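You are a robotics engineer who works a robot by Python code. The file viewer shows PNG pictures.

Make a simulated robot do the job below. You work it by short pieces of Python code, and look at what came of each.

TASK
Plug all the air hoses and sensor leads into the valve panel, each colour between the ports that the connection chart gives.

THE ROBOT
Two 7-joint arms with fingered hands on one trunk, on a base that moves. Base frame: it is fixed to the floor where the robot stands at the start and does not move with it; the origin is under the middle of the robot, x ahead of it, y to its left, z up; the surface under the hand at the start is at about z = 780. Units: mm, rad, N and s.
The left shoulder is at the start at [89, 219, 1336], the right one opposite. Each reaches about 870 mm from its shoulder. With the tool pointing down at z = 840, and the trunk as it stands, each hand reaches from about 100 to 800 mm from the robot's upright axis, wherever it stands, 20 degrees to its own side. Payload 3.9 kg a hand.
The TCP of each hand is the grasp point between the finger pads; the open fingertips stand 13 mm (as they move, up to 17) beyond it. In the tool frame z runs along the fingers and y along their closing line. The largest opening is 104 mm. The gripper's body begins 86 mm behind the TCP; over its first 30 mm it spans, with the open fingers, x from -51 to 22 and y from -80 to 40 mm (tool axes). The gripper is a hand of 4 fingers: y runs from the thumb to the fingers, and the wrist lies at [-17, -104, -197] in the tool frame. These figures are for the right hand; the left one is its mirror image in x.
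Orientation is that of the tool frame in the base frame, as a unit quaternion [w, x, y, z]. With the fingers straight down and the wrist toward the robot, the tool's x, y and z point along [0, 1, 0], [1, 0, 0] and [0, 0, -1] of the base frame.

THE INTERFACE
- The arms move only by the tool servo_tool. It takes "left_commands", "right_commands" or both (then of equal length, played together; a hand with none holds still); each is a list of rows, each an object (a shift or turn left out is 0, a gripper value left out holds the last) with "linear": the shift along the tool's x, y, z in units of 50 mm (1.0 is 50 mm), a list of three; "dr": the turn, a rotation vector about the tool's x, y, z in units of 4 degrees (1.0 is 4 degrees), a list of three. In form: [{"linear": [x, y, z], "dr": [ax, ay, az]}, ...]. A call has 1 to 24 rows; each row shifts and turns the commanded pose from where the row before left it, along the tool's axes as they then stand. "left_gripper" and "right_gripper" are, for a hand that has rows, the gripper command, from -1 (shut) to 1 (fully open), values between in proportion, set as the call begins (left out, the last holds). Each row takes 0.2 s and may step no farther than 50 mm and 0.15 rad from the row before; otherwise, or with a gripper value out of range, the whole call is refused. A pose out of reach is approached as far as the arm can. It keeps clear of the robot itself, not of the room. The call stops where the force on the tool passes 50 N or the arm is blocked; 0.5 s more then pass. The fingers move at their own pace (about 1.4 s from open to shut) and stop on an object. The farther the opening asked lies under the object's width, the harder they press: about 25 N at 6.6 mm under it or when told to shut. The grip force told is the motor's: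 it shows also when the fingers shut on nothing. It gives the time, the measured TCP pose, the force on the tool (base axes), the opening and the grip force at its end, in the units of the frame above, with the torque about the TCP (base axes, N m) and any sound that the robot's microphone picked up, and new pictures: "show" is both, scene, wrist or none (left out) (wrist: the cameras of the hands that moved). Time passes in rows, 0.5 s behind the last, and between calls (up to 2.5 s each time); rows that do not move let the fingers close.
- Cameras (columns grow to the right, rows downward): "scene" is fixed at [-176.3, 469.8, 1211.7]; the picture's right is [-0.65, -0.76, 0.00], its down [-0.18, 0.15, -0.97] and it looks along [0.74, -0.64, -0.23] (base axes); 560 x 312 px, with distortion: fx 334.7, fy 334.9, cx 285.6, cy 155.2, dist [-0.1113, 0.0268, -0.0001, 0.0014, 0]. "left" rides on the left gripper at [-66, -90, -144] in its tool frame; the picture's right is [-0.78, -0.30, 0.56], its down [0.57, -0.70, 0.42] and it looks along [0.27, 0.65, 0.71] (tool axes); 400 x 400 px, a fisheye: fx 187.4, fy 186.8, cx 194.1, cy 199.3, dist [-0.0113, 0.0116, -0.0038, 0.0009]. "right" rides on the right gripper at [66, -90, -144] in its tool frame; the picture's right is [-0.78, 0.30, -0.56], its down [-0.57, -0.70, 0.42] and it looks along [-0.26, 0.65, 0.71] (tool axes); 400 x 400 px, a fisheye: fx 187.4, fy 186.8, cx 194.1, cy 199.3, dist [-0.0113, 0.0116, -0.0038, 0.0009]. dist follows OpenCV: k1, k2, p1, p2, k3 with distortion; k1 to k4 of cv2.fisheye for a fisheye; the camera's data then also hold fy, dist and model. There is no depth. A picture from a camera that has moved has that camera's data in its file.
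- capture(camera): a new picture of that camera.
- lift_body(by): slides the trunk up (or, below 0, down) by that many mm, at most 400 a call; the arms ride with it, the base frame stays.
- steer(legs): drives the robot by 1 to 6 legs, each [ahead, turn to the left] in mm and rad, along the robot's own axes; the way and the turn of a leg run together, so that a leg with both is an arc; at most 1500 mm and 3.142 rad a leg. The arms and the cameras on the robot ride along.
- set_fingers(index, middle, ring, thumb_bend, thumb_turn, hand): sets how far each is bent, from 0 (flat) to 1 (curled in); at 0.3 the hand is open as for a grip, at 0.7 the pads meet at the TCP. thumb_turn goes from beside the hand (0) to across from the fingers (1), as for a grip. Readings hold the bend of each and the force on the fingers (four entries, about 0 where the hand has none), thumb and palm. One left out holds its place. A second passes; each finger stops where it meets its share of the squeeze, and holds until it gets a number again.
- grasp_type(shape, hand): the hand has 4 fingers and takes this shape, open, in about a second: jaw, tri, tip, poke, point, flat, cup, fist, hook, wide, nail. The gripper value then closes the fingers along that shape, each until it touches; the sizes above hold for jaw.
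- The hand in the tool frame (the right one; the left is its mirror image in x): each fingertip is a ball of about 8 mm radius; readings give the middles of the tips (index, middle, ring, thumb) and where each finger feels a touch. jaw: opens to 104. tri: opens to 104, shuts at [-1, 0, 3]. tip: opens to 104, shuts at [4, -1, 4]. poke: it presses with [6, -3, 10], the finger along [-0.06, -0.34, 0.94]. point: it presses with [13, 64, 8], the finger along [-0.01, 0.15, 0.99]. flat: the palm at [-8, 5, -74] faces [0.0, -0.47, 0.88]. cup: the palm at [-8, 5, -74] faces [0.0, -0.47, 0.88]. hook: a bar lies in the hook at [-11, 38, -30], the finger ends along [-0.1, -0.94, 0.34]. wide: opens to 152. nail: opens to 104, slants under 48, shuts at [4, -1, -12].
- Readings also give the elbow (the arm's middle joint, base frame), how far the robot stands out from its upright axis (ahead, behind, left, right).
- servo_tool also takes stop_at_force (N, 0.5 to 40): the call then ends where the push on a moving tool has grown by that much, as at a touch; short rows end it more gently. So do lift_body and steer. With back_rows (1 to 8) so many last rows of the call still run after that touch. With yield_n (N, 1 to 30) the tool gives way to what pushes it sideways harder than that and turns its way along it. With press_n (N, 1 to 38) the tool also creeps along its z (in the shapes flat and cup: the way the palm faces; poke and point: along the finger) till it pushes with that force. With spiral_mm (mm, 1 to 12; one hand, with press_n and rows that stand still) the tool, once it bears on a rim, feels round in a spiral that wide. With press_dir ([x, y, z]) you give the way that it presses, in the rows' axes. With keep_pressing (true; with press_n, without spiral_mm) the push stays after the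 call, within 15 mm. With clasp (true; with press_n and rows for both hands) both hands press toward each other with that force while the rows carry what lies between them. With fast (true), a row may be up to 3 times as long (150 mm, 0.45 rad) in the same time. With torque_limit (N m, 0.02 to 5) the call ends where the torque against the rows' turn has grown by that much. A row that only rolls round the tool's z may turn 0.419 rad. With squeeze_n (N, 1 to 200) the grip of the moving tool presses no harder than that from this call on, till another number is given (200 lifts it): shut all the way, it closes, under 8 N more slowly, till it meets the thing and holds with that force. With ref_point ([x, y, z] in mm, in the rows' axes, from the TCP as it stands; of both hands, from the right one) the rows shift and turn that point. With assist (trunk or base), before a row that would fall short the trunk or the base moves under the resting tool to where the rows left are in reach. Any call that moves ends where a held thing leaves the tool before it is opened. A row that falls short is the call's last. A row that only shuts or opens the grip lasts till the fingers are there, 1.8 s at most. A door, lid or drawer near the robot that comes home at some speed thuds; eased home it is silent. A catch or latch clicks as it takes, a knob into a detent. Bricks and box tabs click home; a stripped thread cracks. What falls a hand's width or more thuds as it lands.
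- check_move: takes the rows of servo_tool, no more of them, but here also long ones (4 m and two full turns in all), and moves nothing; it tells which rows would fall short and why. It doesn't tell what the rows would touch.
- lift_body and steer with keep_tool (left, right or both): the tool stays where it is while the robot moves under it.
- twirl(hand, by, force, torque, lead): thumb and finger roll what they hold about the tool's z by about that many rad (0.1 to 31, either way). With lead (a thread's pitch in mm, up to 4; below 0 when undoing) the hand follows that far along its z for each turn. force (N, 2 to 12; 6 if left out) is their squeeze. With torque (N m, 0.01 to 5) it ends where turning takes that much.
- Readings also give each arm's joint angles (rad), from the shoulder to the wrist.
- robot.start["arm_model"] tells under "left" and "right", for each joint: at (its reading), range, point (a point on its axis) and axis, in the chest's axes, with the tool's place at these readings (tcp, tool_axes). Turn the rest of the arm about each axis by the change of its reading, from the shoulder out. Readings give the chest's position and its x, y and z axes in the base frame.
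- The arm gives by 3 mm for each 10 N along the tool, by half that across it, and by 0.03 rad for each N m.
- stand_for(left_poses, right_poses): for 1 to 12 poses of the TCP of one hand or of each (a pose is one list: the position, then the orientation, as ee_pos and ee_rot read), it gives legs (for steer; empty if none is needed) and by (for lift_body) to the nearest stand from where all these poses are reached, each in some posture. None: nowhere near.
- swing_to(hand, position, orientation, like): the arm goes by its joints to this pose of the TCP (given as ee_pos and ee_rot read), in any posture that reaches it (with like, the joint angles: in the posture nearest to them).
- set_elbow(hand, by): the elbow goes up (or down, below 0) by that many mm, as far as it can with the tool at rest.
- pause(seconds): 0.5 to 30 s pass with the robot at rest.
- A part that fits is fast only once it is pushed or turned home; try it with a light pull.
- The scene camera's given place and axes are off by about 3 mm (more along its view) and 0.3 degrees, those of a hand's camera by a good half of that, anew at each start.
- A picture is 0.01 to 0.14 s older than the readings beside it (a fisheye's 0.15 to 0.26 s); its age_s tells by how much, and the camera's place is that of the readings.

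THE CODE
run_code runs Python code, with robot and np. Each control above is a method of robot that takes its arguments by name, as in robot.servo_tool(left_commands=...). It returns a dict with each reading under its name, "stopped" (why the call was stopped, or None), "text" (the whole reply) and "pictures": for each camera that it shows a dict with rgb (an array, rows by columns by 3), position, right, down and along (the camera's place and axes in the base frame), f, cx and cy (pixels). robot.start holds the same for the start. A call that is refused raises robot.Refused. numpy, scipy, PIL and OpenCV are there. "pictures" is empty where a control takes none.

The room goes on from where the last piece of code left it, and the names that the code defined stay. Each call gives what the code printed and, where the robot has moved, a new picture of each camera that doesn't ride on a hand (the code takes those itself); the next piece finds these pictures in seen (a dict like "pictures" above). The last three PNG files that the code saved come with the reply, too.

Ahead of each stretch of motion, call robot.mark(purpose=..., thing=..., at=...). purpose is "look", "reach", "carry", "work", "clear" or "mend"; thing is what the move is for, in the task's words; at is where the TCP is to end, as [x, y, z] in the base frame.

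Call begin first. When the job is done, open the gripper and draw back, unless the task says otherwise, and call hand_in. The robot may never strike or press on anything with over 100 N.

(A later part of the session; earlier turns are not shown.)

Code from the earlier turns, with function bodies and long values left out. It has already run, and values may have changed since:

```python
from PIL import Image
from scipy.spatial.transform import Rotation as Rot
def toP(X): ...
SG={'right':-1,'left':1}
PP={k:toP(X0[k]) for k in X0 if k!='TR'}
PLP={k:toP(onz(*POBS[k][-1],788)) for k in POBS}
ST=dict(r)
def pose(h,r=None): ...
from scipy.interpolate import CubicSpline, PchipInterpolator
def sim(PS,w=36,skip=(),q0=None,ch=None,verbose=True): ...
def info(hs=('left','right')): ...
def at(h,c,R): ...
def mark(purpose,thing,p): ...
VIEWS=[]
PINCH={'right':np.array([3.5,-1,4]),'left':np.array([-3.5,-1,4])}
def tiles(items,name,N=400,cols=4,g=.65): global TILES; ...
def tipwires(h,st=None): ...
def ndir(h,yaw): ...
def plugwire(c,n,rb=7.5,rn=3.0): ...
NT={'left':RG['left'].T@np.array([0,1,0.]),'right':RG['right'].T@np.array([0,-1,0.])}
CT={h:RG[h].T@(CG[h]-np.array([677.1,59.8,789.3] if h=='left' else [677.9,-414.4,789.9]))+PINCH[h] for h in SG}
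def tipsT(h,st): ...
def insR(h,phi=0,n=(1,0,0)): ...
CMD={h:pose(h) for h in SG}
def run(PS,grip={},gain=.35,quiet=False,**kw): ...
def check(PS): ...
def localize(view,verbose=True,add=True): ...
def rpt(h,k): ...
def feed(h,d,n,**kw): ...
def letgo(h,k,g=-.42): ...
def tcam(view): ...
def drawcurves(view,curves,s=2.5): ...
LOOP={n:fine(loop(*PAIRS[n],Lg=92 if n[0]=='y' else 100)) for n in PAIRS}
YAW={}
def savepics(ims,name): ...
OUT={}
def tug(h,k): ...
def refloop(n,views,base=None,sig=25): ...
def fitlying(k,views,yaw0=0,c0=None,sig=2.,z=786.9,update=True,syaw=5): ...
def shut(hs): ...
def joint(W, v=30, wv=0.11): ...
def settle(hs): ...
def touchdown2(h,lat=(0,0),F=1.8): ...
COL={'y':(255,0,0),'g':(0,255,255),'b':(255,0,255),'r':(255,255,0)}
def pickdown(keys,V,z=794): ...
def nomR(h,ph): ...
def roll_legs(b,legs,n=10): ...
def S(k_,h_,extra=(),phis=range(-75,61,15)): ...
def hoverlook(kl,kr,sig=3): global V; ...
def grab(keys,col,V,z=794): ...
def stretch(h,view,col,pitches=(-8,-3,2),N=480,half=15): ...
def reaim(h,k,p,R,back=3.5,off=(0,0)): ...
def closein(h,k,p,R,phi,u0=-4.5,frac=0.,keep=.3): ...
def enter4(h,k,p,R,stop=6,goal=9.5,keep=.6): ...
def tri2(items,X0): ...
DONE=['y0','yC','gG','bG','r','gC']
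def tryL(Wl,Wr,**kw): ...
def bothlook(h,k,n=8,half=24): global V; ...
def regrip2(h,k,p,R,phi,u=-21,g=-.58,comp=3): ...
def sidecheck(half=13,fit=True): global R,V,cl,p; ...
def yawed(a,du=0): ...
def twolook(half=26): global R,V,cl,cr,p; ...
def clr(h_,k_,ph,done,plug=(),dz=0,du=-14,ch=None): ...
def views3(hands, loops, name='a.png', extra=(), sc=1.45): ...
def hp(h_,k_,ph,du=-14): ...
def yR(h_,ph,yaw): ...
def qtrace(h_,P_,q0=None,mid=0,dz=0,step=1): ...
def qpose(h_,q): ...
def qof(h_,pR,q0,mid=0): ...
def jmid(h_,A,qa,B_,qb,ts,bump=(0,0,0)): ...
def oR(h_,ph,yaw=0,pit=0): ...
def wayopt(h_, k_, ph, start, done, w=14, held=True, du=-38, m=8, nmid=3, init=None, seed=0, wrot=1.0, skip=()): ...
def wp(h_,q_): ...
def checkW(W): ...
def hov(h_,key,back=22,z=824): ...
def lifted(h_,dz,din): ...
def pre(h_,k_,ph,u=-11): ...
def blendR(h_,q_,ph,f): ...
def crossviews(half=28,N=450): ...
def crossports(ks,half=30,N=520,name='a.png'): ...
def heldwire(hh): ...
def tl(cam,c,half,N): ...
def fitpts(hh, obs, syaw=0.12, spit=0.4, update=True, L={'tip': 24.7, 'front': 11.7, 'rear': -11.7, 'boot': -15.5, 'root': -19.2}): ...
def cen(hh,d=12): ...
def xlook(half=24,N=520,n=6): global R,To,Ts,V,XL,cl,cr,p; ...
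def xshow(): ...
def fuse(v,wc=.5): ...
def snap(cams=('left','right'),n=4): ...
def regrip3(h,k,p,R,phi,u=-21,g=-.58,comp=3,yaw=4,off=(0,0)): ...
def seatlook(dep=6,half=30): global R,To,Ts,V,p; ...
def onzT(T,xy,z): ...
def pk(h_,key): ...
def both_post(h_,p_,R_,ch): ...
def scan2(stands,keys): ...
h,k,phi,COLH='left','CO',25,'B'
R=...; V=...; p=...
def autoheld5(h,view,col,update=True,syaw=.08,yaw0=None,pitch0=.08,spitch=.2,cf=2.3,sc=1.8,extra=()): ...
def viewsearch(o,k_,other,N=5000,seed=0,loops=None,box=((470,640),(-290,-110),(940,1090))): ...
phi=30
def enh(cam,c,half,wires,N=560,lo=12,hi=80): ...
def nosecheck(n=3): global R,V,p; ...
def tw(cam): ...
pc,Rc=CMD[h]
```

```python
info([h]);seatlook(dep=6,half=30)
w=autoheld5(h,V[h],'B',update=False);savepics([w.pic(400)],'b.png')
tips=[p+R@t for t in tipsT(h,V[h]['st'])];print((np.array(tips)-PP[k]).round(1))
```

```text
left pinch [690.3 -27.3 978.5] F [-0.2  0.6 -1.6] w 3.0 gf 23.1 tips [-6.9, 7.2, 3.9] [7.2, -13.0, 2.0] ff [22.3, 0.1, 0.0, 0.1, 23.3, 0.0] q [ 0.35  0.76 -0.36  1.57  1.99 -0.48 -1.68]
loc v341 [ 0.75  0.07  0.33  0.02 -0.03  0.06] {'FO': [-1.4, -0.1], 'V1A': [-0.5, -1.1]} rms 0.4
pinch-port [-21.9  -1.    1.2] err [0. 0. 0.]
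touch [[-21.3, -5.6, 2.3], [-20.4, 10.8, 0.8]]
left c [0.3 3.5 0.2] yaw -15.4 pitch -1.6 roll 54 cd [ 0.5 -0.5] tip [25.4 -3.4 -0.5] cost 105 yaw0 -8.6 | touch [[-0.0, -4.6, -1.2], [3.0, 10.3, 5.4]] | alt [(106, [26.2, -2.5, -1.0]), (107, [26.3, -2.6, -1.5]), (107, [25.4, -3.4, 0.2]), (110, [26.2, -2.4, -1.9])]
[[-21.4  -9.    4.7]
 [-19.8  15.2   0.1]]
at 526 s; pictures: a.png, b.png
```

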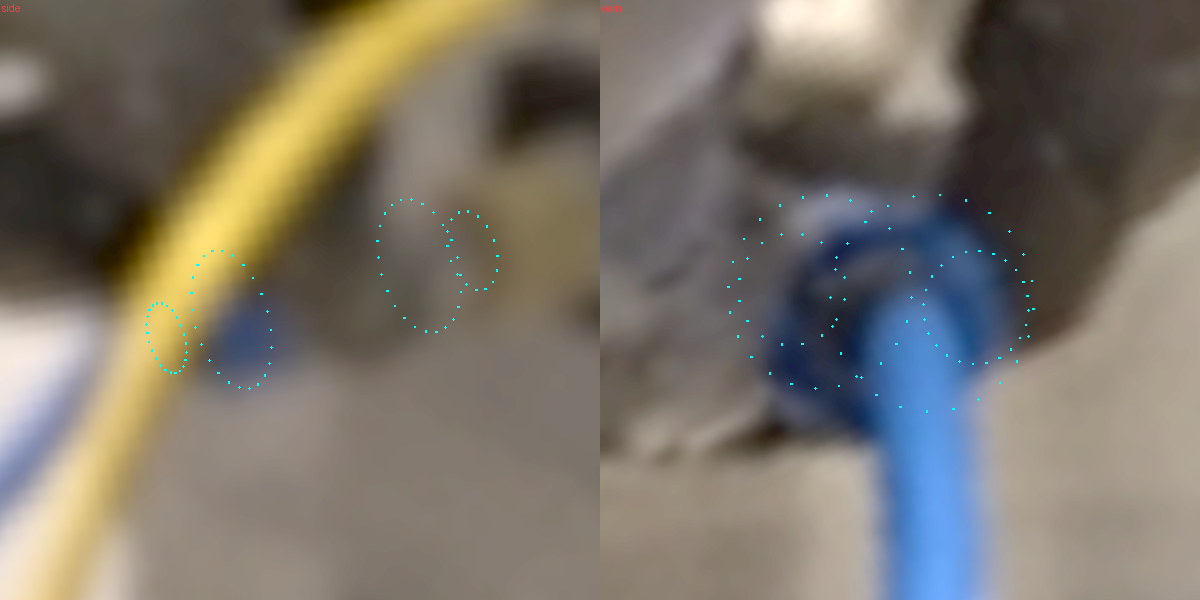

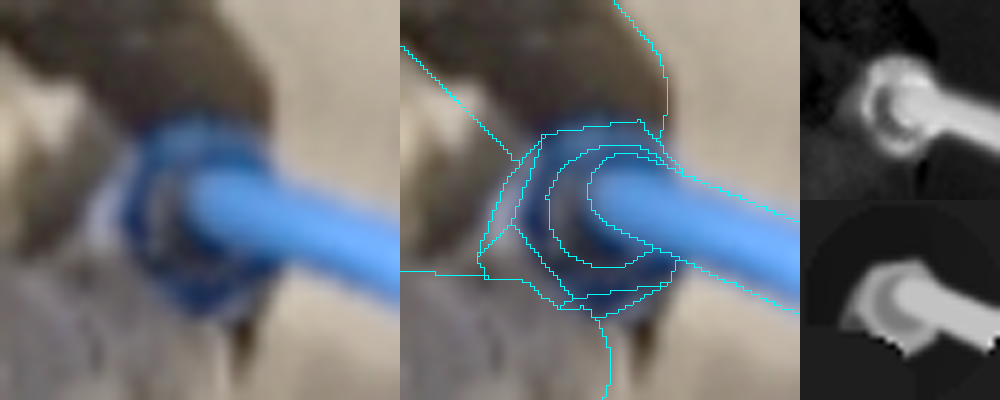

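```python
p1,R1=pose(h);NT[h]=R1.T@np.array([1.,0,0]);CT[h]=PINCH[h]+NT[h]*1.5
pc,Rc=CMD[h];r=run({h:[(pc+np.array(x),Rc) for x in ([1,-1.2,-.3],[3,-2,-.6],[5.5,-2,-.9],[8,-1.8,-1])]},gain=0,quiet=True);rpt(h,k);info([h])
seatlook(dep=7)
```

```text
left tip-port (reading) [ 6.3 -2.6  0.3] n [ 1.     0.001 -0.002] F [-11.5   3.4  -0.1] T [-0.    0.09  0.08] gf 24.7 ff [26.7, 0.0, 0.0, 0.1, 28.2, 0.1] touch [[-4.6, 2.9, 3.8], None, None, [4.4, -8.7, 2.9]]
left pinch [692.  -28.7 977.9] F [-11.5   3.4  -0.1] w 2.4 gf 24.7 tips [-6.9, 7.2, 3.9] [7.2, -13.0, 2.0] ff [26.7, 0.0, 0.0, 0.1, 28.2, 0.1] q [ 0.37  0.74 -0.37  1.55  1.98 -0.48 -1.67]
loc v343 [ 0.99  0.39  0.96  0.01 -0.06  0.06] {'FO': [-1.8, -0.9], 'V1A': [-1.2, -2.0]} rms 0.4
pinch-port [-20.1  -1.8   1.4] err [0. 0. 0.]
touch [[-19.4, -5.2, 3.5], [-17.8, 9.3, 1.1]]
at 527 s; pictures: scene, a.png
```

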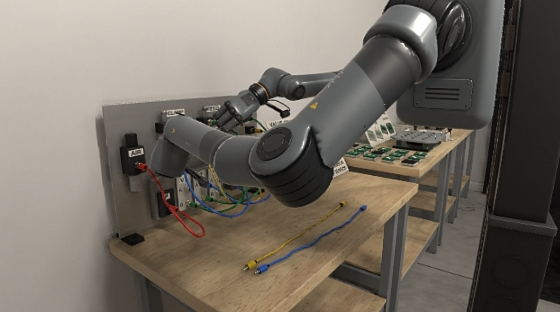

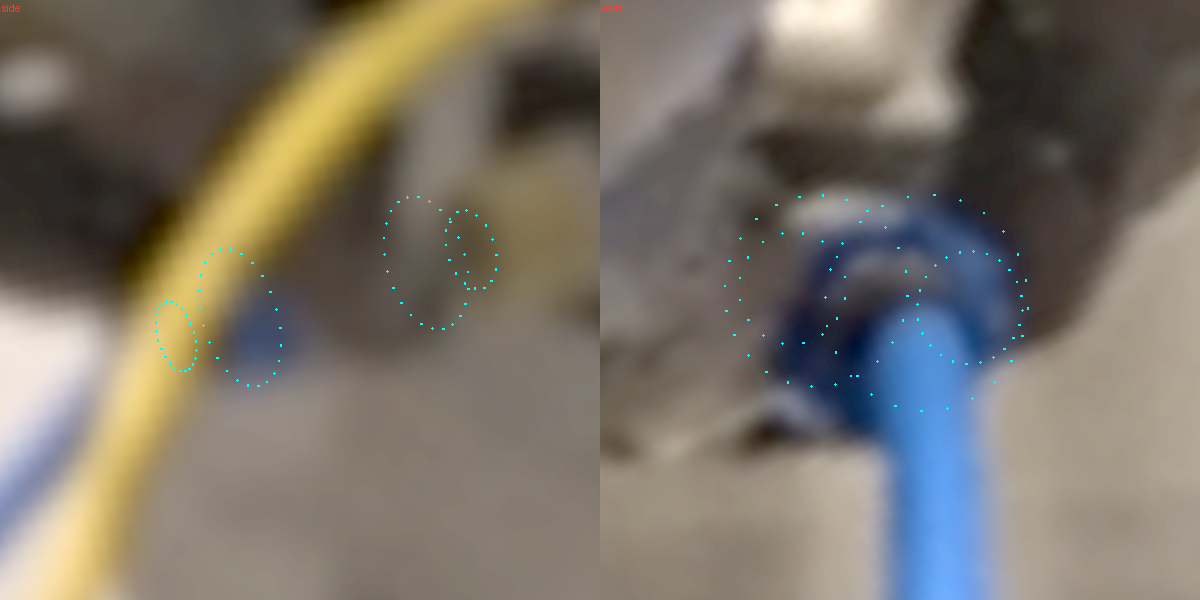

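```python
pc,Rc=CMD[h];r=run({h:[(pc+np.array(x),Rc) for x in ([1.5,.4,-.6],[3.5,.6,-1.1],[5.5,.8,-1.3],[7.5,1,-1.4],[9.5,1.1,-1.4])]},gain=0,quiet=True,stop_at_force=16);rpt(h,k);info([h]);print('snap' in r['text'])
seatlook(dep=13)
```

```text
left tip-port (reading) [ 9.5 -2.4  1.6] n [ 1.    -0.    -0.007] F [-22.6   3.2   1.7] T [-0.    0.13  0.14] gf 24.5 ff [29.0, 0.0, 0.0, 0.0, 29.1, 0.0] touch [[-4.7, 1.6, 3.2], None, None, [4.4, -9.9, 3.5]]
left pinch [695.2 -28.5 979.3] F [-22.6   3.2   1.7] w 3.5 gf 24.5 tips [-7.7, 6.1, 4.2] [7.3, -13.5, 2.1] ff [29.0, 0.0, 0.0, 0.0, 29.1, 0.0] q [ 0.39  0.73 -0.37  1.53  1.98 -0.5  -1.67]
False
loc v345 [ 0.51  0.1   1.06 -0.02 -0.05  0.02] {'V1A': [-0.5, -1.7]} rms 0.4
pinch-port [-17.2  -2.3   2.6] err [0. 0. 0.]
touch [[-17.4, -4.5, 4.1], [-14.8, 9.6, 1.1]]
at 528 s; pictures: scene, a.png
```

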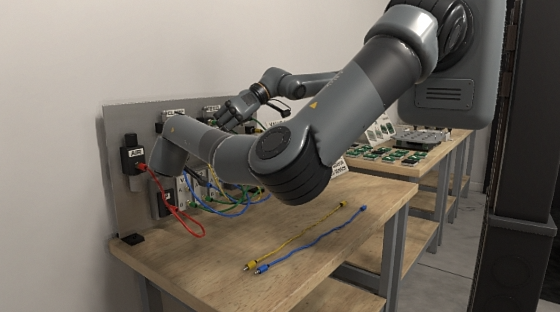

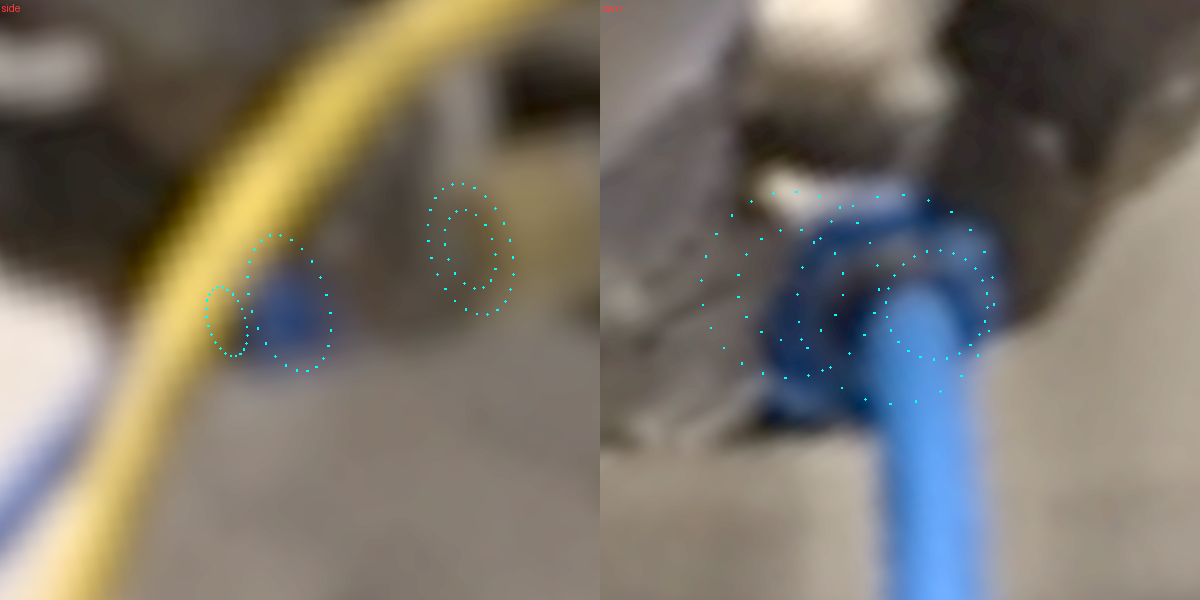

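```python
pc,Rc=CMD[h];piv=pc+Rc@PINCH[h]+[3,0,0]
def yawed(a,d):
    Q=Rot.from_euler('z',a,degrees=True).as_matrix();return (piv+Q@(pc-piv)+np.array(d),Q@Rc)
r=run({h:[yawed(1.7,[.3,0,-.5]),yawed(3.5,[1.5,0,-.9]),yawed(3.5,[3,0,-1]),yawed(3.5,[4.5,0,-1])]},gain=0,quiet=True,stop_at_force=8);rpt(h,k);print('snap' in r['text'])
seatlook(dep=13)
```

```text
>> heard: snap
left tip-port (reading) [14.1 -3.1  1.3] n [ 0.998  0.058 -0.006] F [-23.8   1.8   2.6] T [-0.01  0.11  0.13] gf 25.0 ff [28.9, 0.0, 0.0, 0.0, 28.6, 0.0] touch [[-5.1, 2.7, 2.2], None, None, [3.8, -10.7, 2.8]]
True
loc v347 [ 0.72  0.62  0.75  0.04 -0.07  0.02] {'FO': [-1.4, -0.6], 'V1A': [-1.4, -1.5]} rms 0.4
pinch-port [-12.3  -3.8   2.1] err [ 0.2 -2.1  0.7]
touch [[-12.9, -6.9, 4.7], [-11.6, 8.5, 0.3]]
at 529 s; pictures: scene, a.png
```

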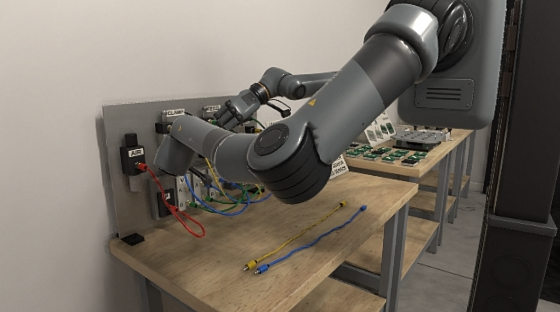

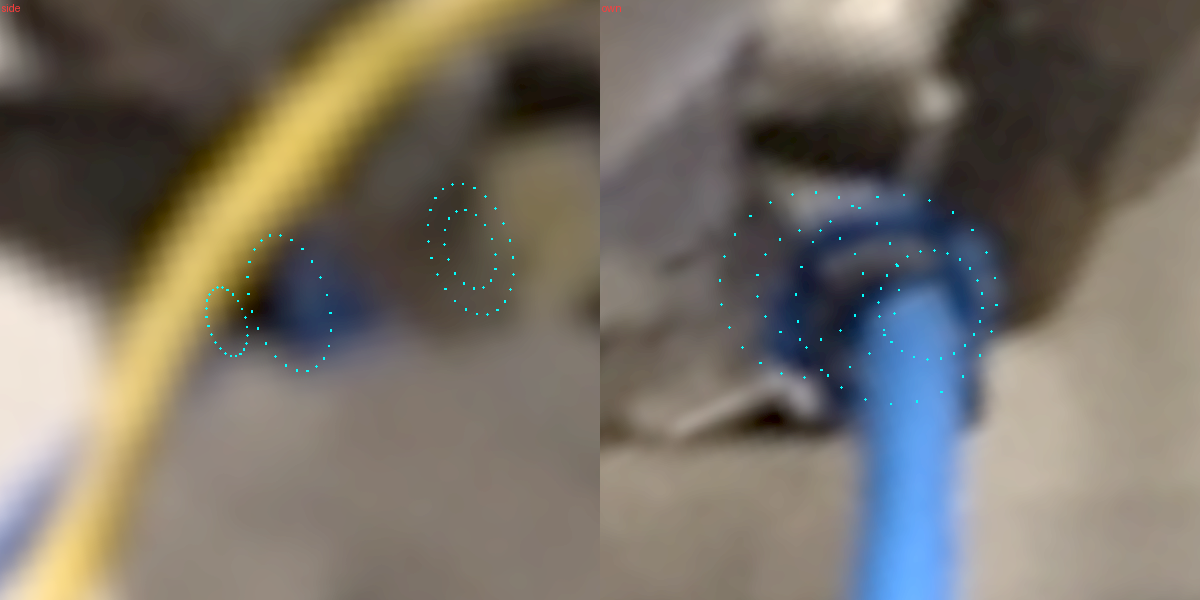

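```python
mark('work','blue plug at CLAMP OUT: light pull test',pose(h)[0]-[3,0,0])
OUT[h]=np.array([0,0,-2.5]);ok=tug(h,k);F=toP(ST[h+'_force'])
if ok and F[0]<2.8: feed(h,[-1.8,0,0],1);rpt(h,k)
if toP(ST[h+'_force'])[0]>2:
    mark('clear','blue plug at CLAMP OUT',pose(h)[0]);letgo(h,k,g=-.52);DONE.append('bC')
    V=snap(('left','right','scene'),n=5)
    for c in ('left','right'): localize(V[c],add=False)
    vs=[V['left'],V['right'],V['scene']]
    P0=np.array([[682,-26,978],[645,-20,945],[605,-18,895],[560,-35,845],[520,-75,818],[505,-120,828],[530,-160,855],[580,-180,873],[630,-187,884],[682,-188.5,891.4]],float)
    t_=np.r_[0,np.cumsum(np.linalg.norm(np.diff(P0,axis=0),axis=1))];LOOP['bC']=CubicSpline(t_/t_[-1],P0)(np.linspace(0,1,len(LOOP['gC'])));print(t_[-1])
    refloop('bC',vs,base=LOOP['bC'],sig=20)
    for n in ('gC','gF','yC'): refloop(n,vs,base=LOOP[n],sig=10)
    C=[(LOOP[n][::2],COL[n[0]]) for n in DONE]
    Image.fromarray(np.hstack([np.array(drawcurves(V[c],C,2)) for c in ('left','right')])).save('c.png')
```

```text
left tip-port (reading) [12.  -0.8 -0.2] n [ 0.998  0.064 -0.003] F [3.9 0.1 0.1] T [-0.04 -0.02  0.07] gf 24.7 ff [23.5, 0.0, 0.0, 0.1, 23.2, 0.0] touch [[-5.7, 3.5, 2.2], None, None, [5.5, -7.9, 1.9]]
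open 27.8
loc v349 [-0.16 -1.03  0.87 -0.06 -0.02 -0.05] {'FO': [1.6, -1.0], 'V1A': [1.3, -1.1]} rms 0.3
loc v350 [-0.04  0.19 -0.36  0.    0.01 -0.01] {'FO': [-0.3, 0.4], 'FS': [-0.3, 0.5], 'V1A': [0.0, 0.3]} rms 0.2
509.8923105966548
bC [ 27.  12.  33. -13.   5.   7.   1.   1.  -8.] [[682, -26, 978], [637, -15, 939], [601, -10, 902], [569, -25, 875], [541, -71, 858], [542, -133, 866], [581, -171, 875], [627, -185, 882], [682, -188, 891]]
gC [ 2.  0. -8. -2. -2. -5. -3. -1.  0.] [[682, -26, 1078], [610, -37, 1046], [549, -71, 979], [547, -118, 910], [579, -151, 868], [596, -160, 857], [603, -166, 854], [632, -180, 848], [682, -189, 845]]
gF [ 2.  8. -7.  1.  0.  2.  1. -1.  2.] [[682, -68, 845], [632, -69, 842], [589, -78, 848], [557, -100, 871], [543, -130, 908], [551, -158, 955], [580, -174, 1008], [627, -174, 1055], [682, -171, 1078]]
yC [-9.  0. 12. -3. 11. -6.  0. -6.  4.] [[682, -74, 1027], [634, -80, 983], [612, -97, 910], [613, -125, 865], [613, -163, 849], [600, -207, 841], [599, -247, 842], [629, -273, 859], [682, -282, 874]]
at 532 s; pictures: scene, c.png
```

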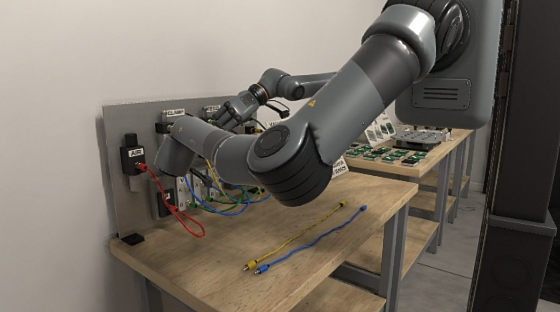

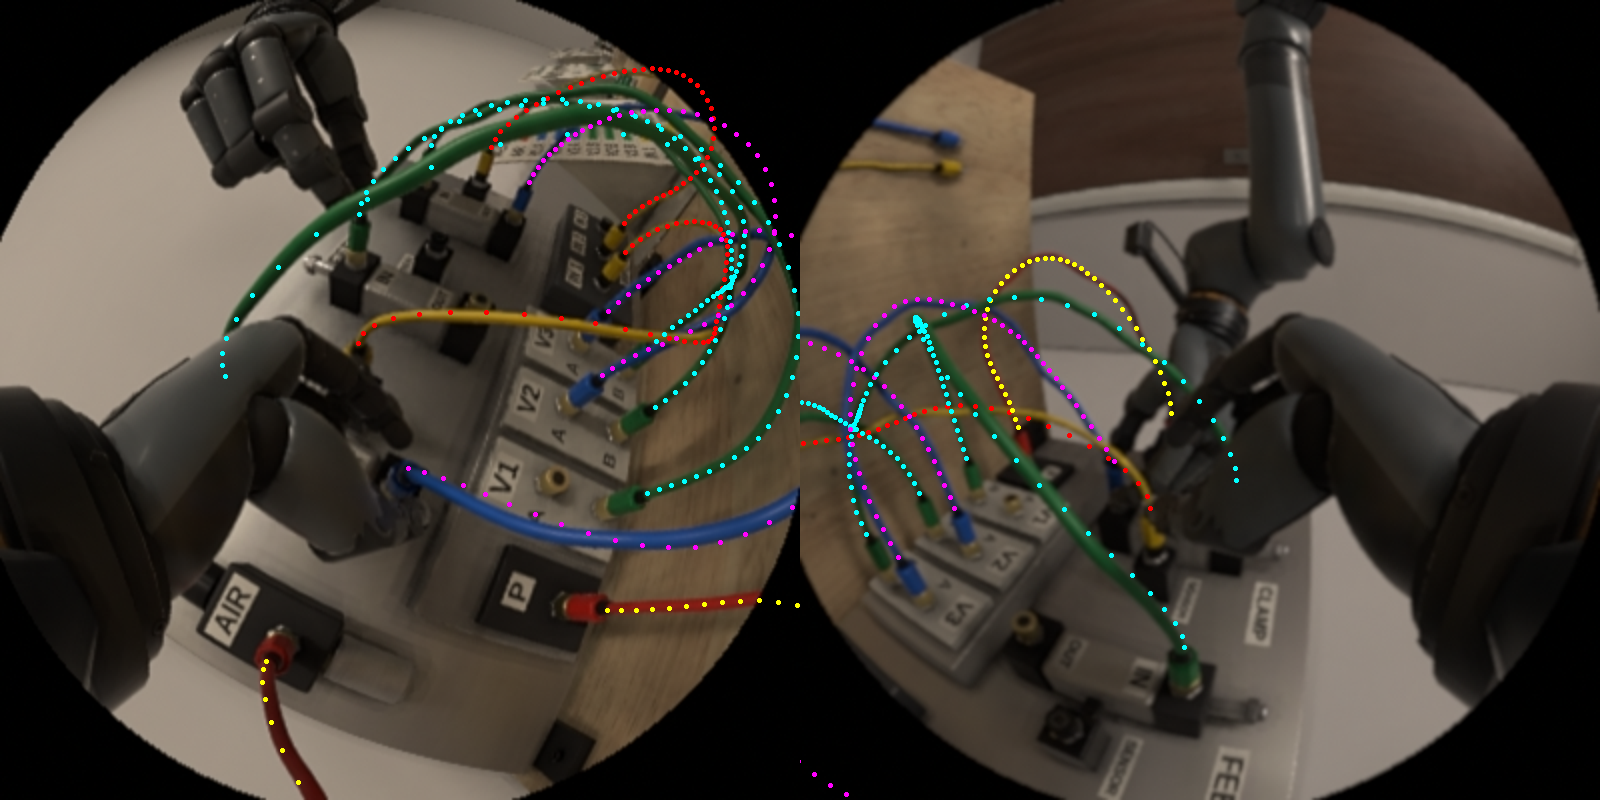

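```python
for hh in SG: CMD[hh]=pose(hh)
P0=np.array([[682,-68.3,891.4],[630,-68,878],[575,-70,872],[525,-85,868],[500,-115,865],[515,-140,895],[560,-150,925],[615,-160,952],[682,-171.3,977.6]],float)
t_=np.r_[0,np.cumsum(np.linalg.norm(np.diff(P0,axis=0),axis=1))];LOOP['bF']=CubicSpline(t_/t_[-1],P0)(np.linspace(0,1,len(LOOP['gC'])));print(t_[-1])
for ph in (-5,0,5,10,15,20): clr('left','V1A',ph,DONE)
for ph in (-55,-48,-42,-36): clr('right','FO',ph,DONE)
print('yF after bF')
for ph in (-45,-37,-30,-22,-15,-7): clr('left','FS',ph,DONE+['bF'],('FO','V1A'))
for ph in (5,15,22): clr('right','FS',ph,DONE+['bF'],('FO','V1A'))
for ph in (0,10,20,30): clr('right','IN3',ph,DONE)
views3([hp('left','V1A',6),hp('right','FO',-45)],DONE,'a.png')
views3([hp('left','FS',-25),hp('right','IN3',20)],DONE+['bF'],'b.png')
```

```text
432.1054200692273
V1A left -5 m 1.16 chest 99 (17, 'V2A') [('yC', -18, 'at70', 'part44'), ('gC', 0, 'at75', 'part50')]
V1A left 0 m 1.21 chest 99 (18, 'mani') [('yC', -13, 'at70', 'part44')]
V1A left 5 m 1.22 chest 99 (17, 'CO') [('yC', -7, 'at70', 'part44')]
V1A left 10 m 1.17 chest 99 (13, 'CO') [('yC', -1, 'at70', 'part44'), ('bC', 3, 'at55', 'part19')]
V1A left 15 m 1.11 chest 99 (11, 'CO') [('yC', 1, 'at75', 'part9'), ('bC', -1, 'at55', 'part19')]
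V1A left 20 m 1.05 chest 99 (5, 'CO') [('yC', 4, 'at75', 'part9'), ('r', -4, 'at85', 'part51'), ('bC', -5, 'at60', 'part19')]
FO right -55 m 0.71 chest 99 (6, 'CS') [('yC', 0, 'at20', 'part39')]
FO right -48 m 0.78 chest 99 (9, 'CS') []
FO right -42 m 0.83 chest 99 (15, 'CS') [('gF', 2, 'at55', 'part48')]
FO right -36 m 0.88 chest 99 (17, 'Fcyl') [('gF', -3, 'at50', 'part48')]
yF after bF
FS left -45 m 0.87 chest 99 (12, 'GI') []
FS left -37 m 0.83 chest 99 (18, 'Fsens') []
FS left -30 m 0.81 chest 99 (18, 'Fsens') []
FS left -22 m 0.80 chest 99 (18, 'Fsens') []
FS left -15 m 0.80 chest 99 (18, 'Fsens') []
FS left -7 m 0.81 chest 99 (18, 'FI') []
FS right 5 m 0.75 chest 99 (9, 'FI') []
FS right 15 m 0.79 chest 99 (11, 'FI') []
FS right 22 m 0.82 chest 99 (14, 'FI') []
IN3 right 0 m 1.03 chest 99 (17, 'IN2') []
IN3 right 10 m 1.11 chest 99 (19, 'inblk') []
IN3 right 20 m 1.13 chest 99 (19, 'inblk') []
IN3 right 30 m 1.05 chest 99 (18, 'chart') []
at 532 s; pictures: a.png, b.png
```

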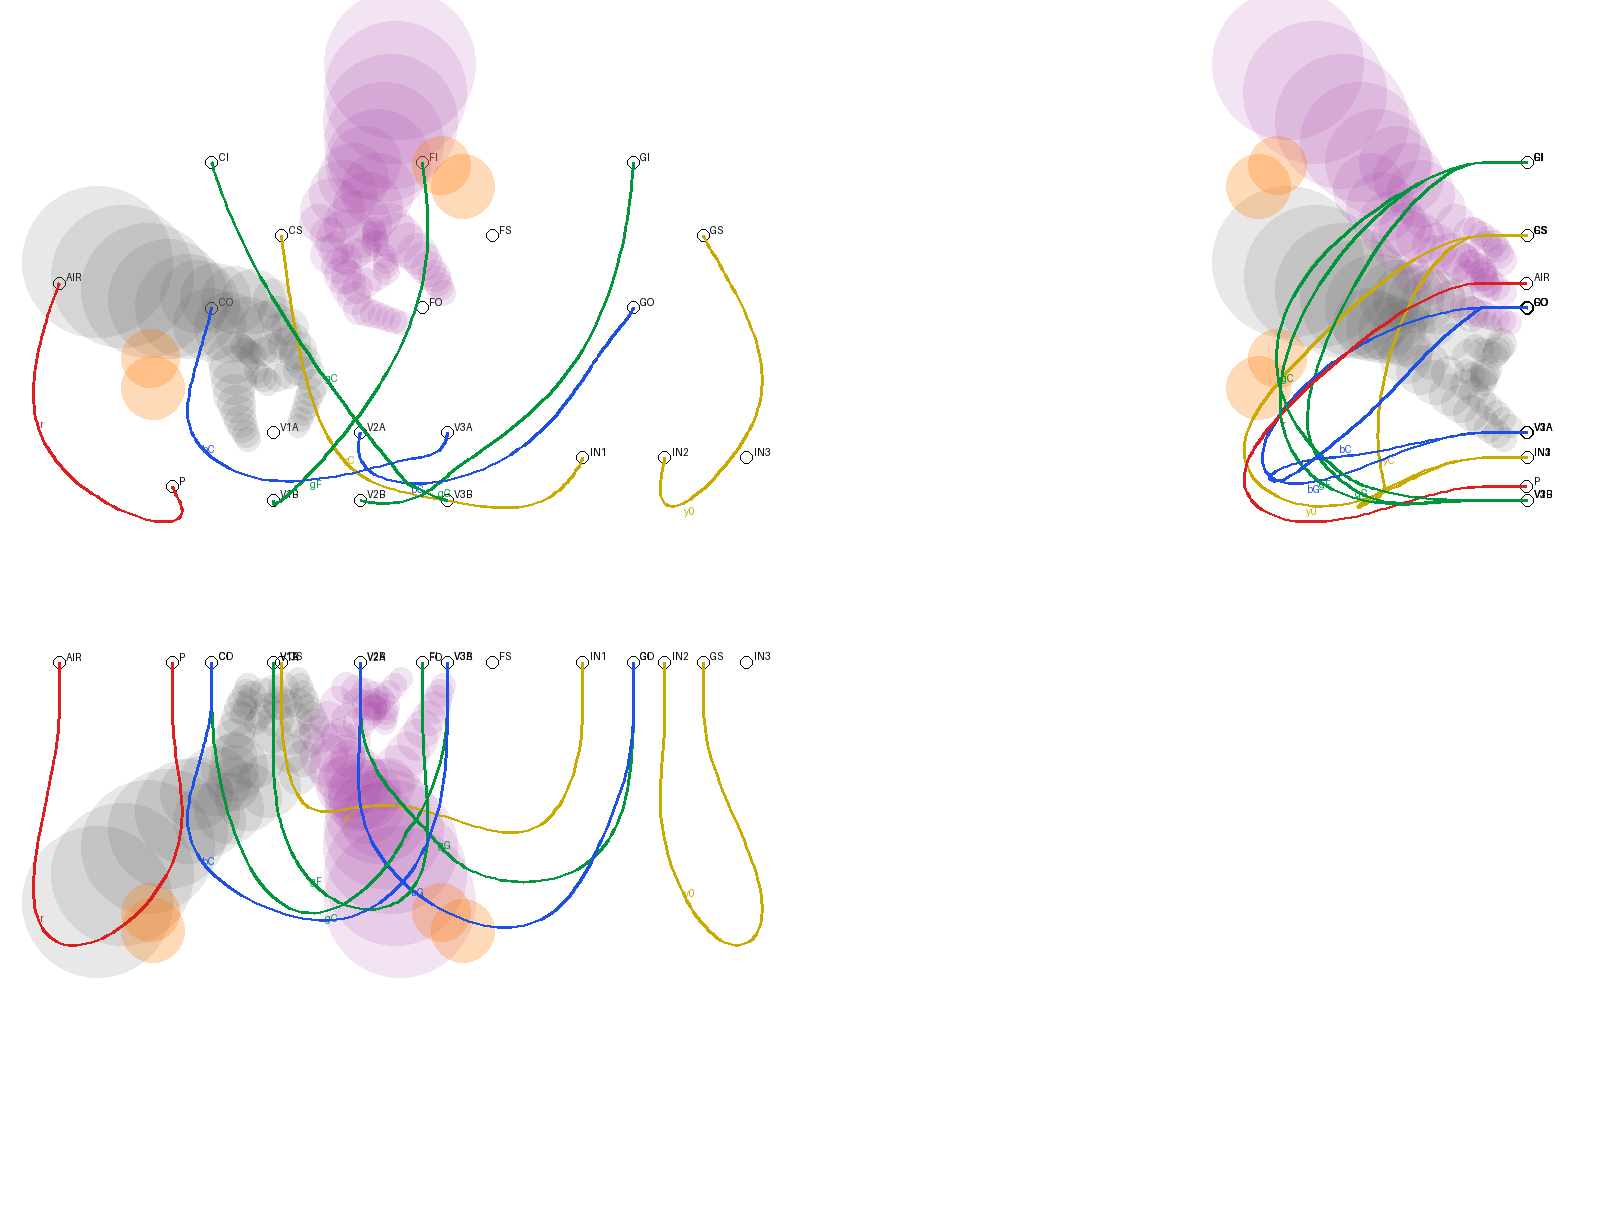

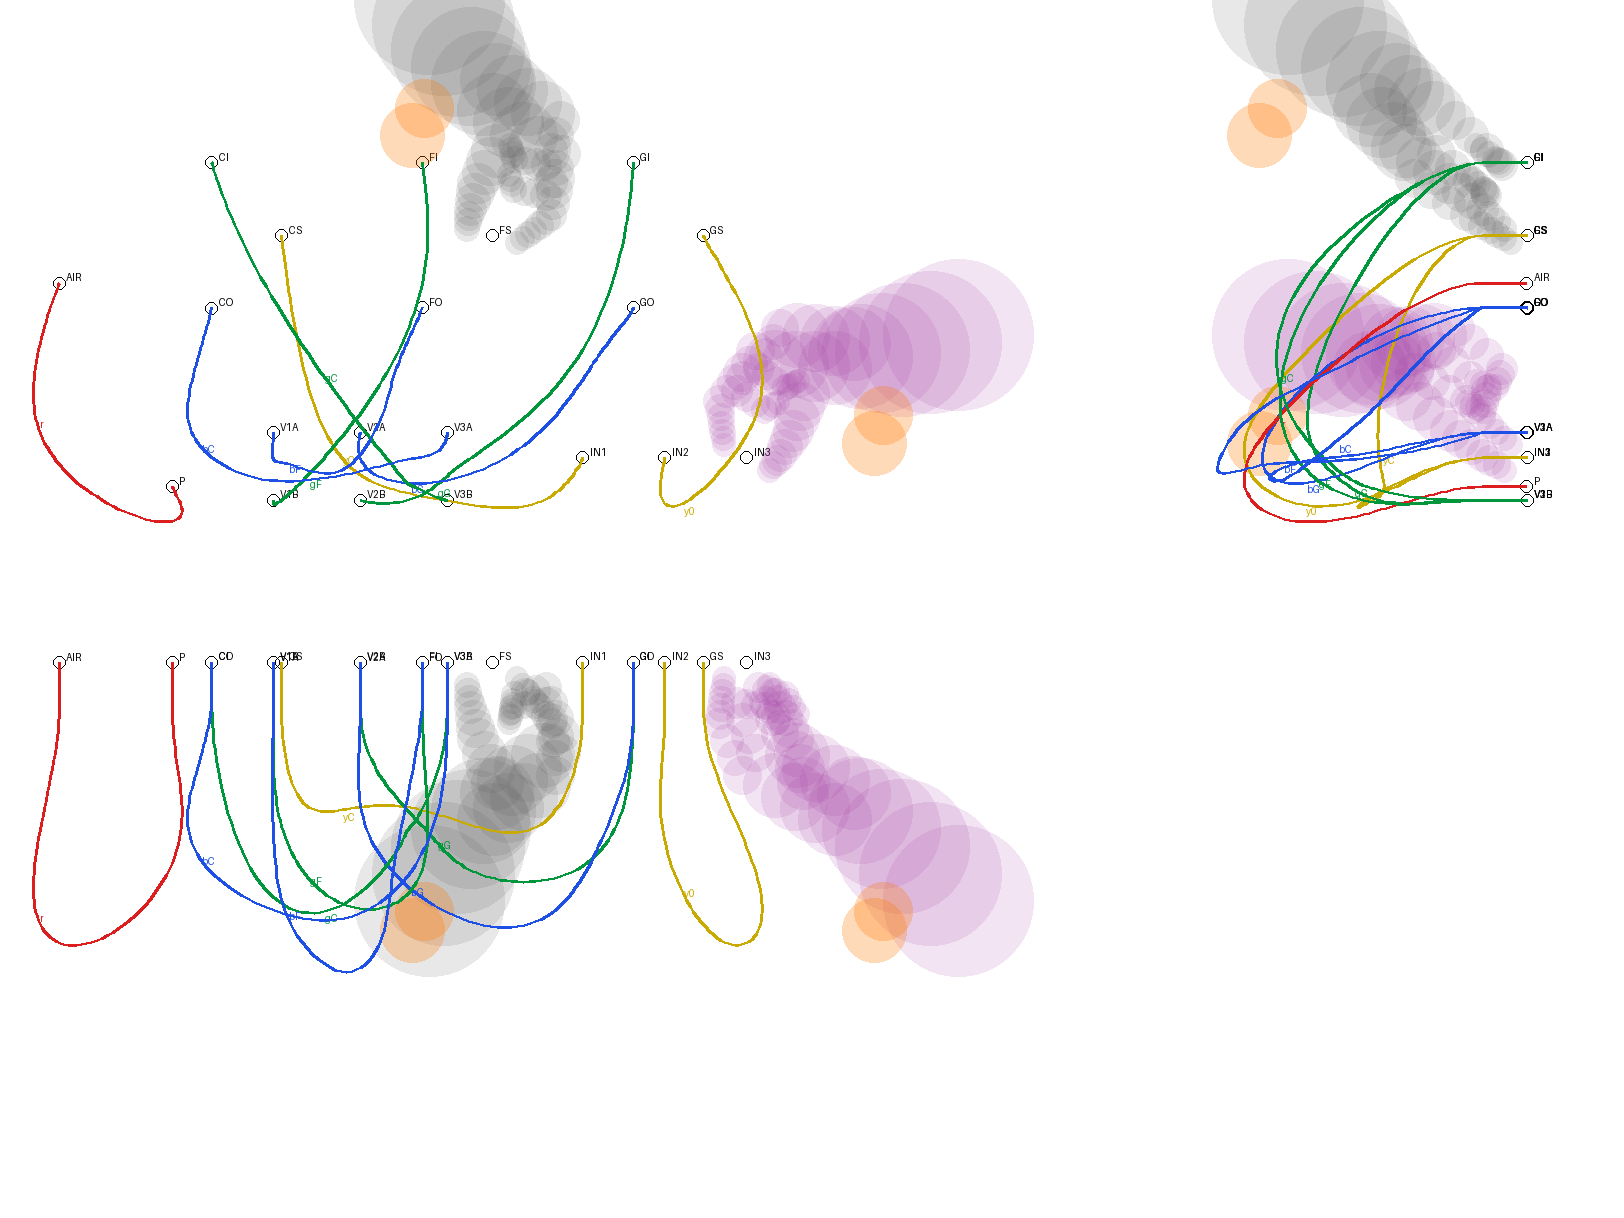

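```python
cs=tcam(V['scene']);cl=tcam(VIEWS[321]);
tiles([(cl,PLP[key],25,plugwire(PLP[key],ndir('left' if key[-1]=='L' else 'right',YAW[key]),7)[:2],key) for key in ('B2L','Y3L','B2R','Y3R')]+[(cs,PLP[key],25,plugwire(PLP[key],ndir('left' if key[-1]=='L' else 'right',YAW[key]),7)[:2],key) for key in ('B2L','Y3L','B2R','Y3R')],'a.png',N=330,cols=4)
for key in ('B2L','Y3L'): fitlying(key,[VIEWS[321]],YAW[key],sig=3)
Wl=[at('left',(684,-22,991),CMD['left'][1]),at('left',(620,-8,988),nomR('left',27)),at('left',(530,0,962),yR('left',18,12)),at('left',(450,-5,900),yR('left',7,50)),hov('left','B2L',16)]
Wr=[wp('right',np.array(x,float)) for x in ([600,-116,1052,-7,-30,0],[540,-150,1040,-7,-15,0],[478,-250,990,-5,15,0],[410,-385,900,-2,58,0])]+[hov('right','B2R',18)]
PS=joint({'left':Wl,'right':Wr},v=38,wv=.115);q=sim(PS,w=24,skip=('CO',));t=check(PS);qtrace('left',PS['left'],step=3,mid=.005)
```

```text
B2L [377.4  -4.4 786.6] moved [ 3.7  8.9 -0.3] yaw 3.3 cost 60
Y3L [409.6   0.2 787. ] moved [1.8 2.3 0.1] yaw -0.7 cost 164
left n 21 ikerr 0 margin (np.float64(0.14), 13, 4) q [ 0.08  0.69 -1.02  2.1   2.45  1.77 -2.36] [('~gC', (-7.8, 0, 9)), ('~bC', (6.0, 0, 10)), ('CI', (11.8, 0, 37)), ('CS', (15.7, 0, 5))]
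right n 21 ikerr 0 margin (np.float64(0.23), 7, 4) q [-0.32  0.46 -0.99  1.84 -1.04 -1.76  1.06] [('chest', (8.4, 10, 65)), ('~gF', (26.0, 0, 13)), ('table', (33.0, 20, 10)), ('~gC', (46.8, 0, 0))]
arm-arm (47, 20)
check: every row is in reach
0 [690. -24. 988.] [ 0.33  0.79 -0.4   1.66  1.85 -0.37 -1.5 ] e0 m0.86 ch160
3 [611.  -7. 987.] [ 0.08  0.74 -0.12  1.8   1.94 -0.7  -1.74] e0 m0.71 ch158
6 [549.  -1. 970.] [-0.19  0.85 -0.15  2.1   1.68 -0.43 -1.55] e0 m0.42 ch175
9 [505.  -0. 948.] [-0.41  0.67 -0.27  2.24  0.64 -0.3  -0.85] e0 m0.27 ch119
12 [471.  -3. 919.] [-0.57  0.29 -0.36  2.18 -0.25 -0.34 -0.42] e0 m0.33 ch43
15 [434.  -7. 886.] [-0.65  0.13 -0.43  2.02 -1.16 -0.44  0.35] e0 m0.49 ch23
18 [396. -17. 846.] [-0.47  0.31 -0.69  1.88 -1.25 -1.07  0.73] e0 m0.64 ch62
20 [376. -23. 824.] [-0.38  0.29 -0.78  1.77 -1.22 -1.31  0.82] e0 m0.69 ch57
at 532 s; pictures: scene, a.png
```

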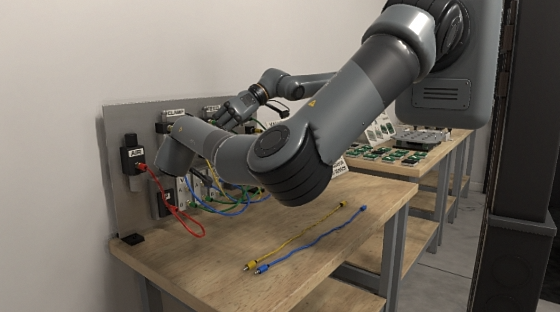

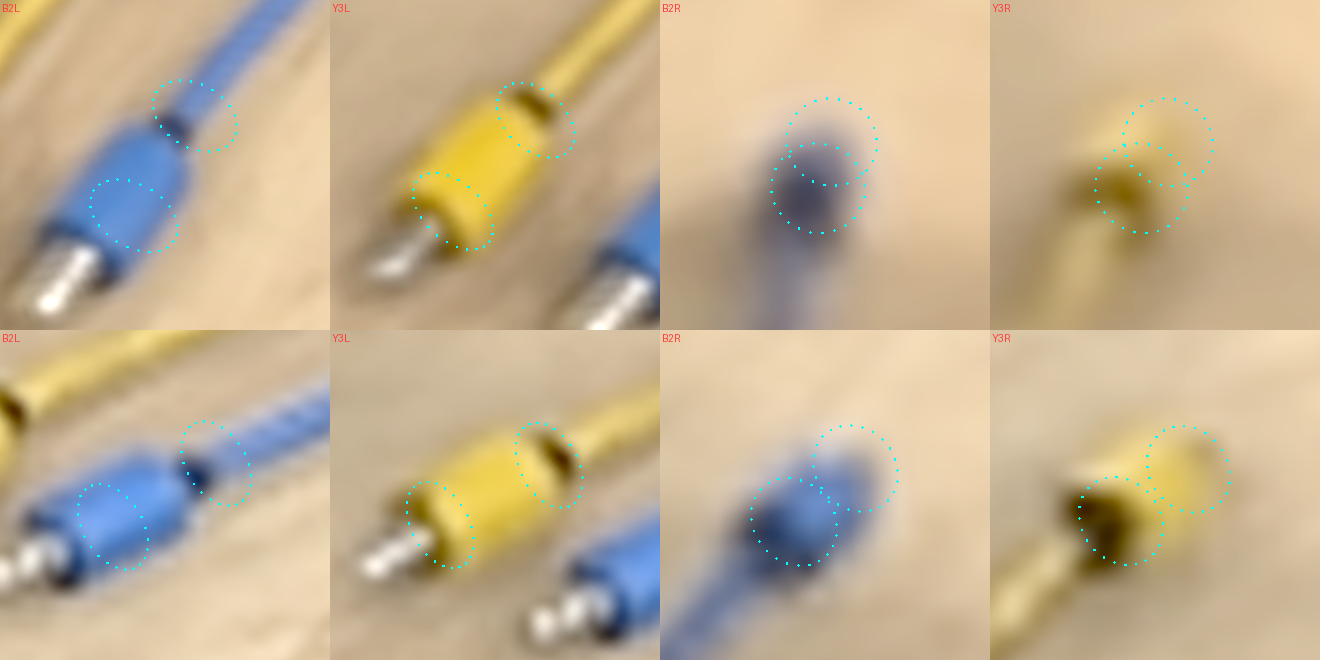

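```python
mark('reach','last blue hose plugs on the bench',Wr[-1][0])
r=run(PS,grip={'left':-.56,'right':-.53});info()
hoverlook('B2L','B2R')
```

```text
left end err [ 1.  -3.   0.6] [ 0.07 -0.39 -0.09]
right end err [-1.   0.   0.2] [-0.03  0.02 -0.16]
left pinch [377.4 -25.8 824.6] F [0.2 0.7 0.3] w 24.0 gf 0.1 tips [-7.7, 17.6, 3.6] [-0.5, -21.6, 3.7] ff [0.1, 0.0, 0.1, 0.1, 0.1, 0.1] q [ 0.    0.65 -0.96  2.1   2.38  1.72 -2.41]
right pinch [ 344.4 -467.4  824.2] F [-0.3  0.4  0.1] w 25.5 gf 0.0 tips [9.2, 20.0, 3.1] [-0.4, -20.9, 2.8] ff [0.0, 0.0, 0.0, 0.0, 0.0, 0.0] q [-0.33  0.45 -0.98  1.84 -1.05 -1.76  1.06]
B2L [376.6  -4.5 786.8] moved [-0.8 -0.2 -0.1] yaw 4.3 cost 221
B2R [ 345.  -482.3  786.2] moved [-0.5  5.6 -0.7] yaw 1.8 cost 79
at 537 s; pictures: scene, a.png, b.png
```

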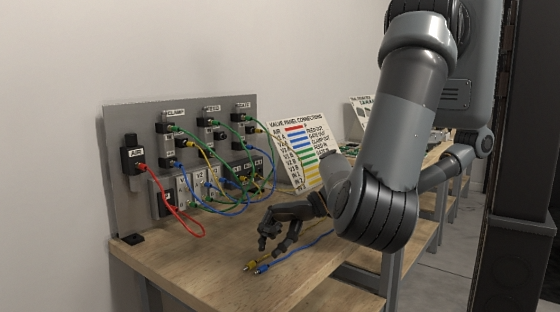

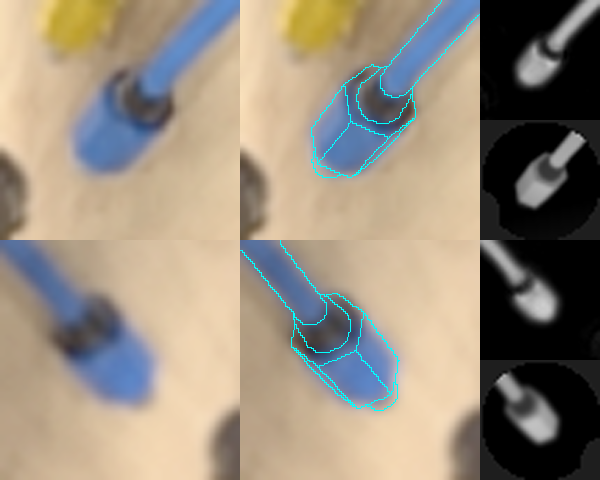

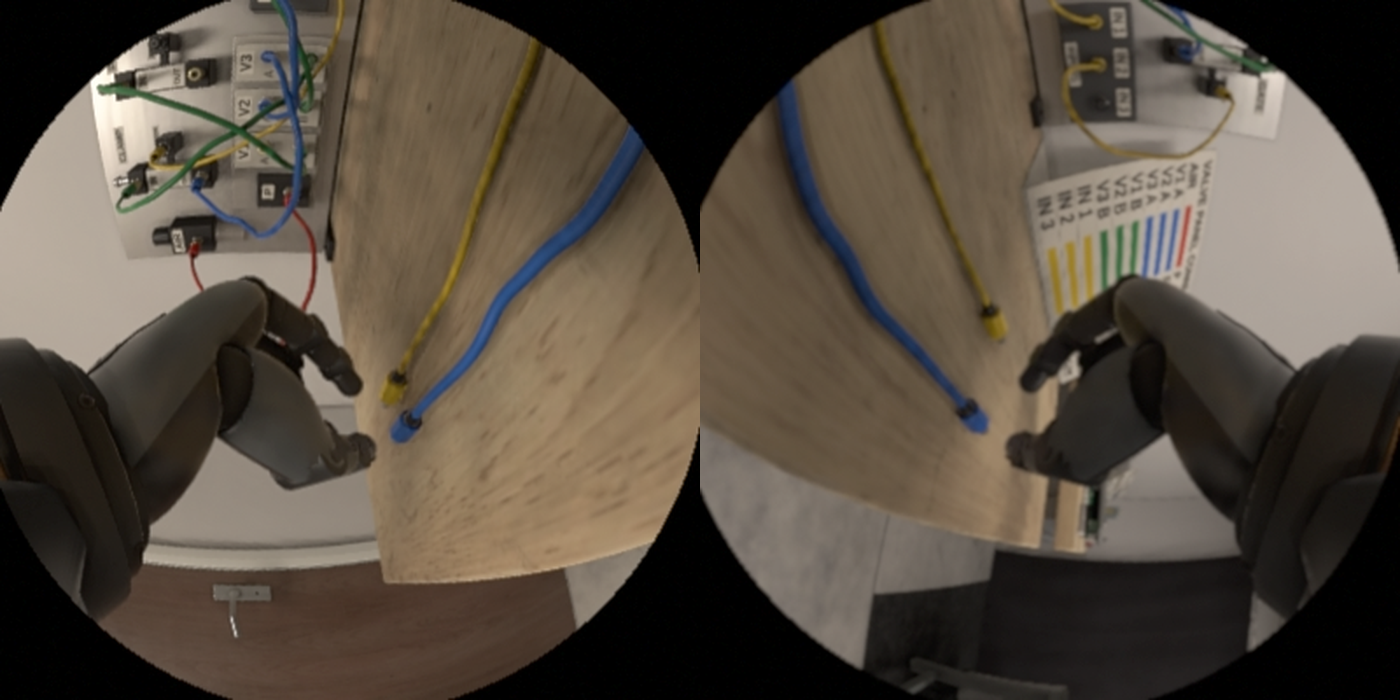

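```python
PLP['B2L'][0]-=1.;YAW['B2L']=3.5;YAW['B2R']=1.
mark('reach','last blue hose plugs on the bench',pk('right','B2R')[0])
lat=pickdown(['B2L','B2R'],V,794.5)
if max(np.abs(v).max() for v in lat.values())<5:
    touchdown2('right',lat['right']*.75,F=2.2);touchdown2('left',lat['left']*[.4,.75],F=2.2)
    if max(min(t[2] for t in tipwires(hh)) for hh in SG)<791.2:
        shut(['left','right']);ok=settle(['left','right']);print(ok)
        V2=snap(['left','right'],n=2);ws=[autoheld5(hh,V2[hh],'B') for hh in ('left','right')];savepics([w.pic(300) for w in ws],'b.png')
```

```text
left end err [-0.6 -0.7 -0.5] [ 0.12  0.14 -0.1 ]
right end err [-1.3  0.3  0.6] [ 0.06 -0.01 -0.11]
B2L [376.7  -3.9 786.4] moved [ 1.2  0.6 -0.5] yaw 5.4 cost 277
left lat [ 2.4 -0.8]
B2R [ 346.1 -482.9  786.4] moved [ 1.1 -0.6 -0.5] yaw 1.5 cost 102
right lat [ 1.6 -1. ]
>> stopped in row 5 (right hand): the force on the tool changed by as much as was asked; the commanded pose now lies on the row's line, as far along as the tool got
right pinch [ 346.4 -481.3  791.7] F [ 0.2 -0.5  1.9] w 25.1 gf 0.0 tips [7.7, 19.1, 4.7] [-0.4, -20.9, 2.8] ff [0.1, 0.0, 0.0, 0.0, 1.9, 0.0] q [-0.33  0.47 -0.97  1.74 -1.03 -1.68  1.14]
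[[366.8, -482.2, 791.6], [326.0, -480.8, 792.2]]
>> stopped in row 5 (left hand): the force on the tool changed by as much as was asked; the commanded pose now lies on the row's line, as far along as the tool got
left pinch [374.   -6.4 790.5] F [1.2 0.4 0.4] w 23.9 gf 0.1 tips [-7.7, 17.6, 3.6] [1.2, -21.0, 3.0] ff [0.4, 0.0, 0.0, 0.1, 0.1, 0.0] q [-0.01  0.66 -0.96  2.    2.39  1.63 -2.34]
[[393.0, -7.3, 790.8], [353.4, -5.3, 791.6]]
left pinch [374.2  -6.4 790.9] F [1.  0.1 2.7] w 9.2 gf 24.5 tips [-7.4, 10.7, 3.8] [5.1, -10.3, 0.4] ff [25.7, 0.1, 0.0, 0.0, 22.9, 0.1] q [-0.01  0.66 -0.96  2.01  2.39  1.64 -2.34]
right pinch [ 346.8 -480.9  789.5] F [0.2 0.5 1. ] w 10.3 gf 11.0 tips [8.1, 12.0, 4.2] [-0.4, -12.5, 3.2] ff [13.4, 0.0, 0.0, 0.1, 12.3, 0.0] q [-0.33  0.47 -0.97  1.74 -1.03 -1.68  1.14]
left touch [[-5.5, 7.7, 3.3], None, None, [2.0, -4.6, 1.7]]
right touch [[6.8, 8.7, 4.1], None, None, [1.0, -5.8, 2.7]]
left pinch [374.2  -6.5 792.1] F [ 0.3  0.6 -0.2] w 9.7 gf 11.4 tips [-7.4, 10.7, 3.8] [-2.5, -13.9, 3.1] ff [10.6, 0.0, 0.0, 0.0, 10.8, 0.1] q [-0.01  0.66 -0.95  2.01  2.4   1.64 -2.35]
right pinch [ 347.5 -480.5  794.4] F [-0.2 -0.1  0.1] w 10.8 gf 10.6 tips [7.4, 13.3, 3.9] [-0.6, -10.1, 0.8] ff [10.3, 0.0, 0.1, 0.0, 10.4, 0.0] q [-0.33  0.47 -0.97  1.76 -1.03 -1.68  1.13]
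left touch [[-6.3, 5.9, 3.5], None, None, [-3.3, -7.9, 3.9]]
right touch [[5.6, 7.5, 3.7], None, None, [2.3, -6.1, 3.1]]
True
left c [ 1.1 -0.1 -3.3] yaw 1.1 pitch 0.8 roll 25 cd [-0.5 -0.3] tip [27.1  0.4 -3. ] cost 110 yaw0 5.7 | touch [[-0.7, -7.3, -0.3], [-0.5, 6.8, -1.0]] | alt [(110, [26.8, 0.3, -2.7]), (110, [27.4, 0.6, -2.9]), (110, [27.0, 0.4, -2.5]), (111, [27.5, 0.4, -2.8])]
right c [-0.1  2.  -1.1] yaw 2.4 pitch 4.9 roll 24 cd [ 0.5 -0.4] tip [25.8  3.1  1.2] cost 101 yaw0 -0.7 | touch [[0.2, 8.7, 0.4], [-0.2, -5.3, 0.6]] | alt [(102, [26.4, 3.1, 0.5]), (102, [26.1, 2.7, -0.1]), (103, [26.7, 2.4, -0.2]), (104, [26.3, 2.3, -0.1])]
at 544 s; pictures: scene, a.png, b.png
```

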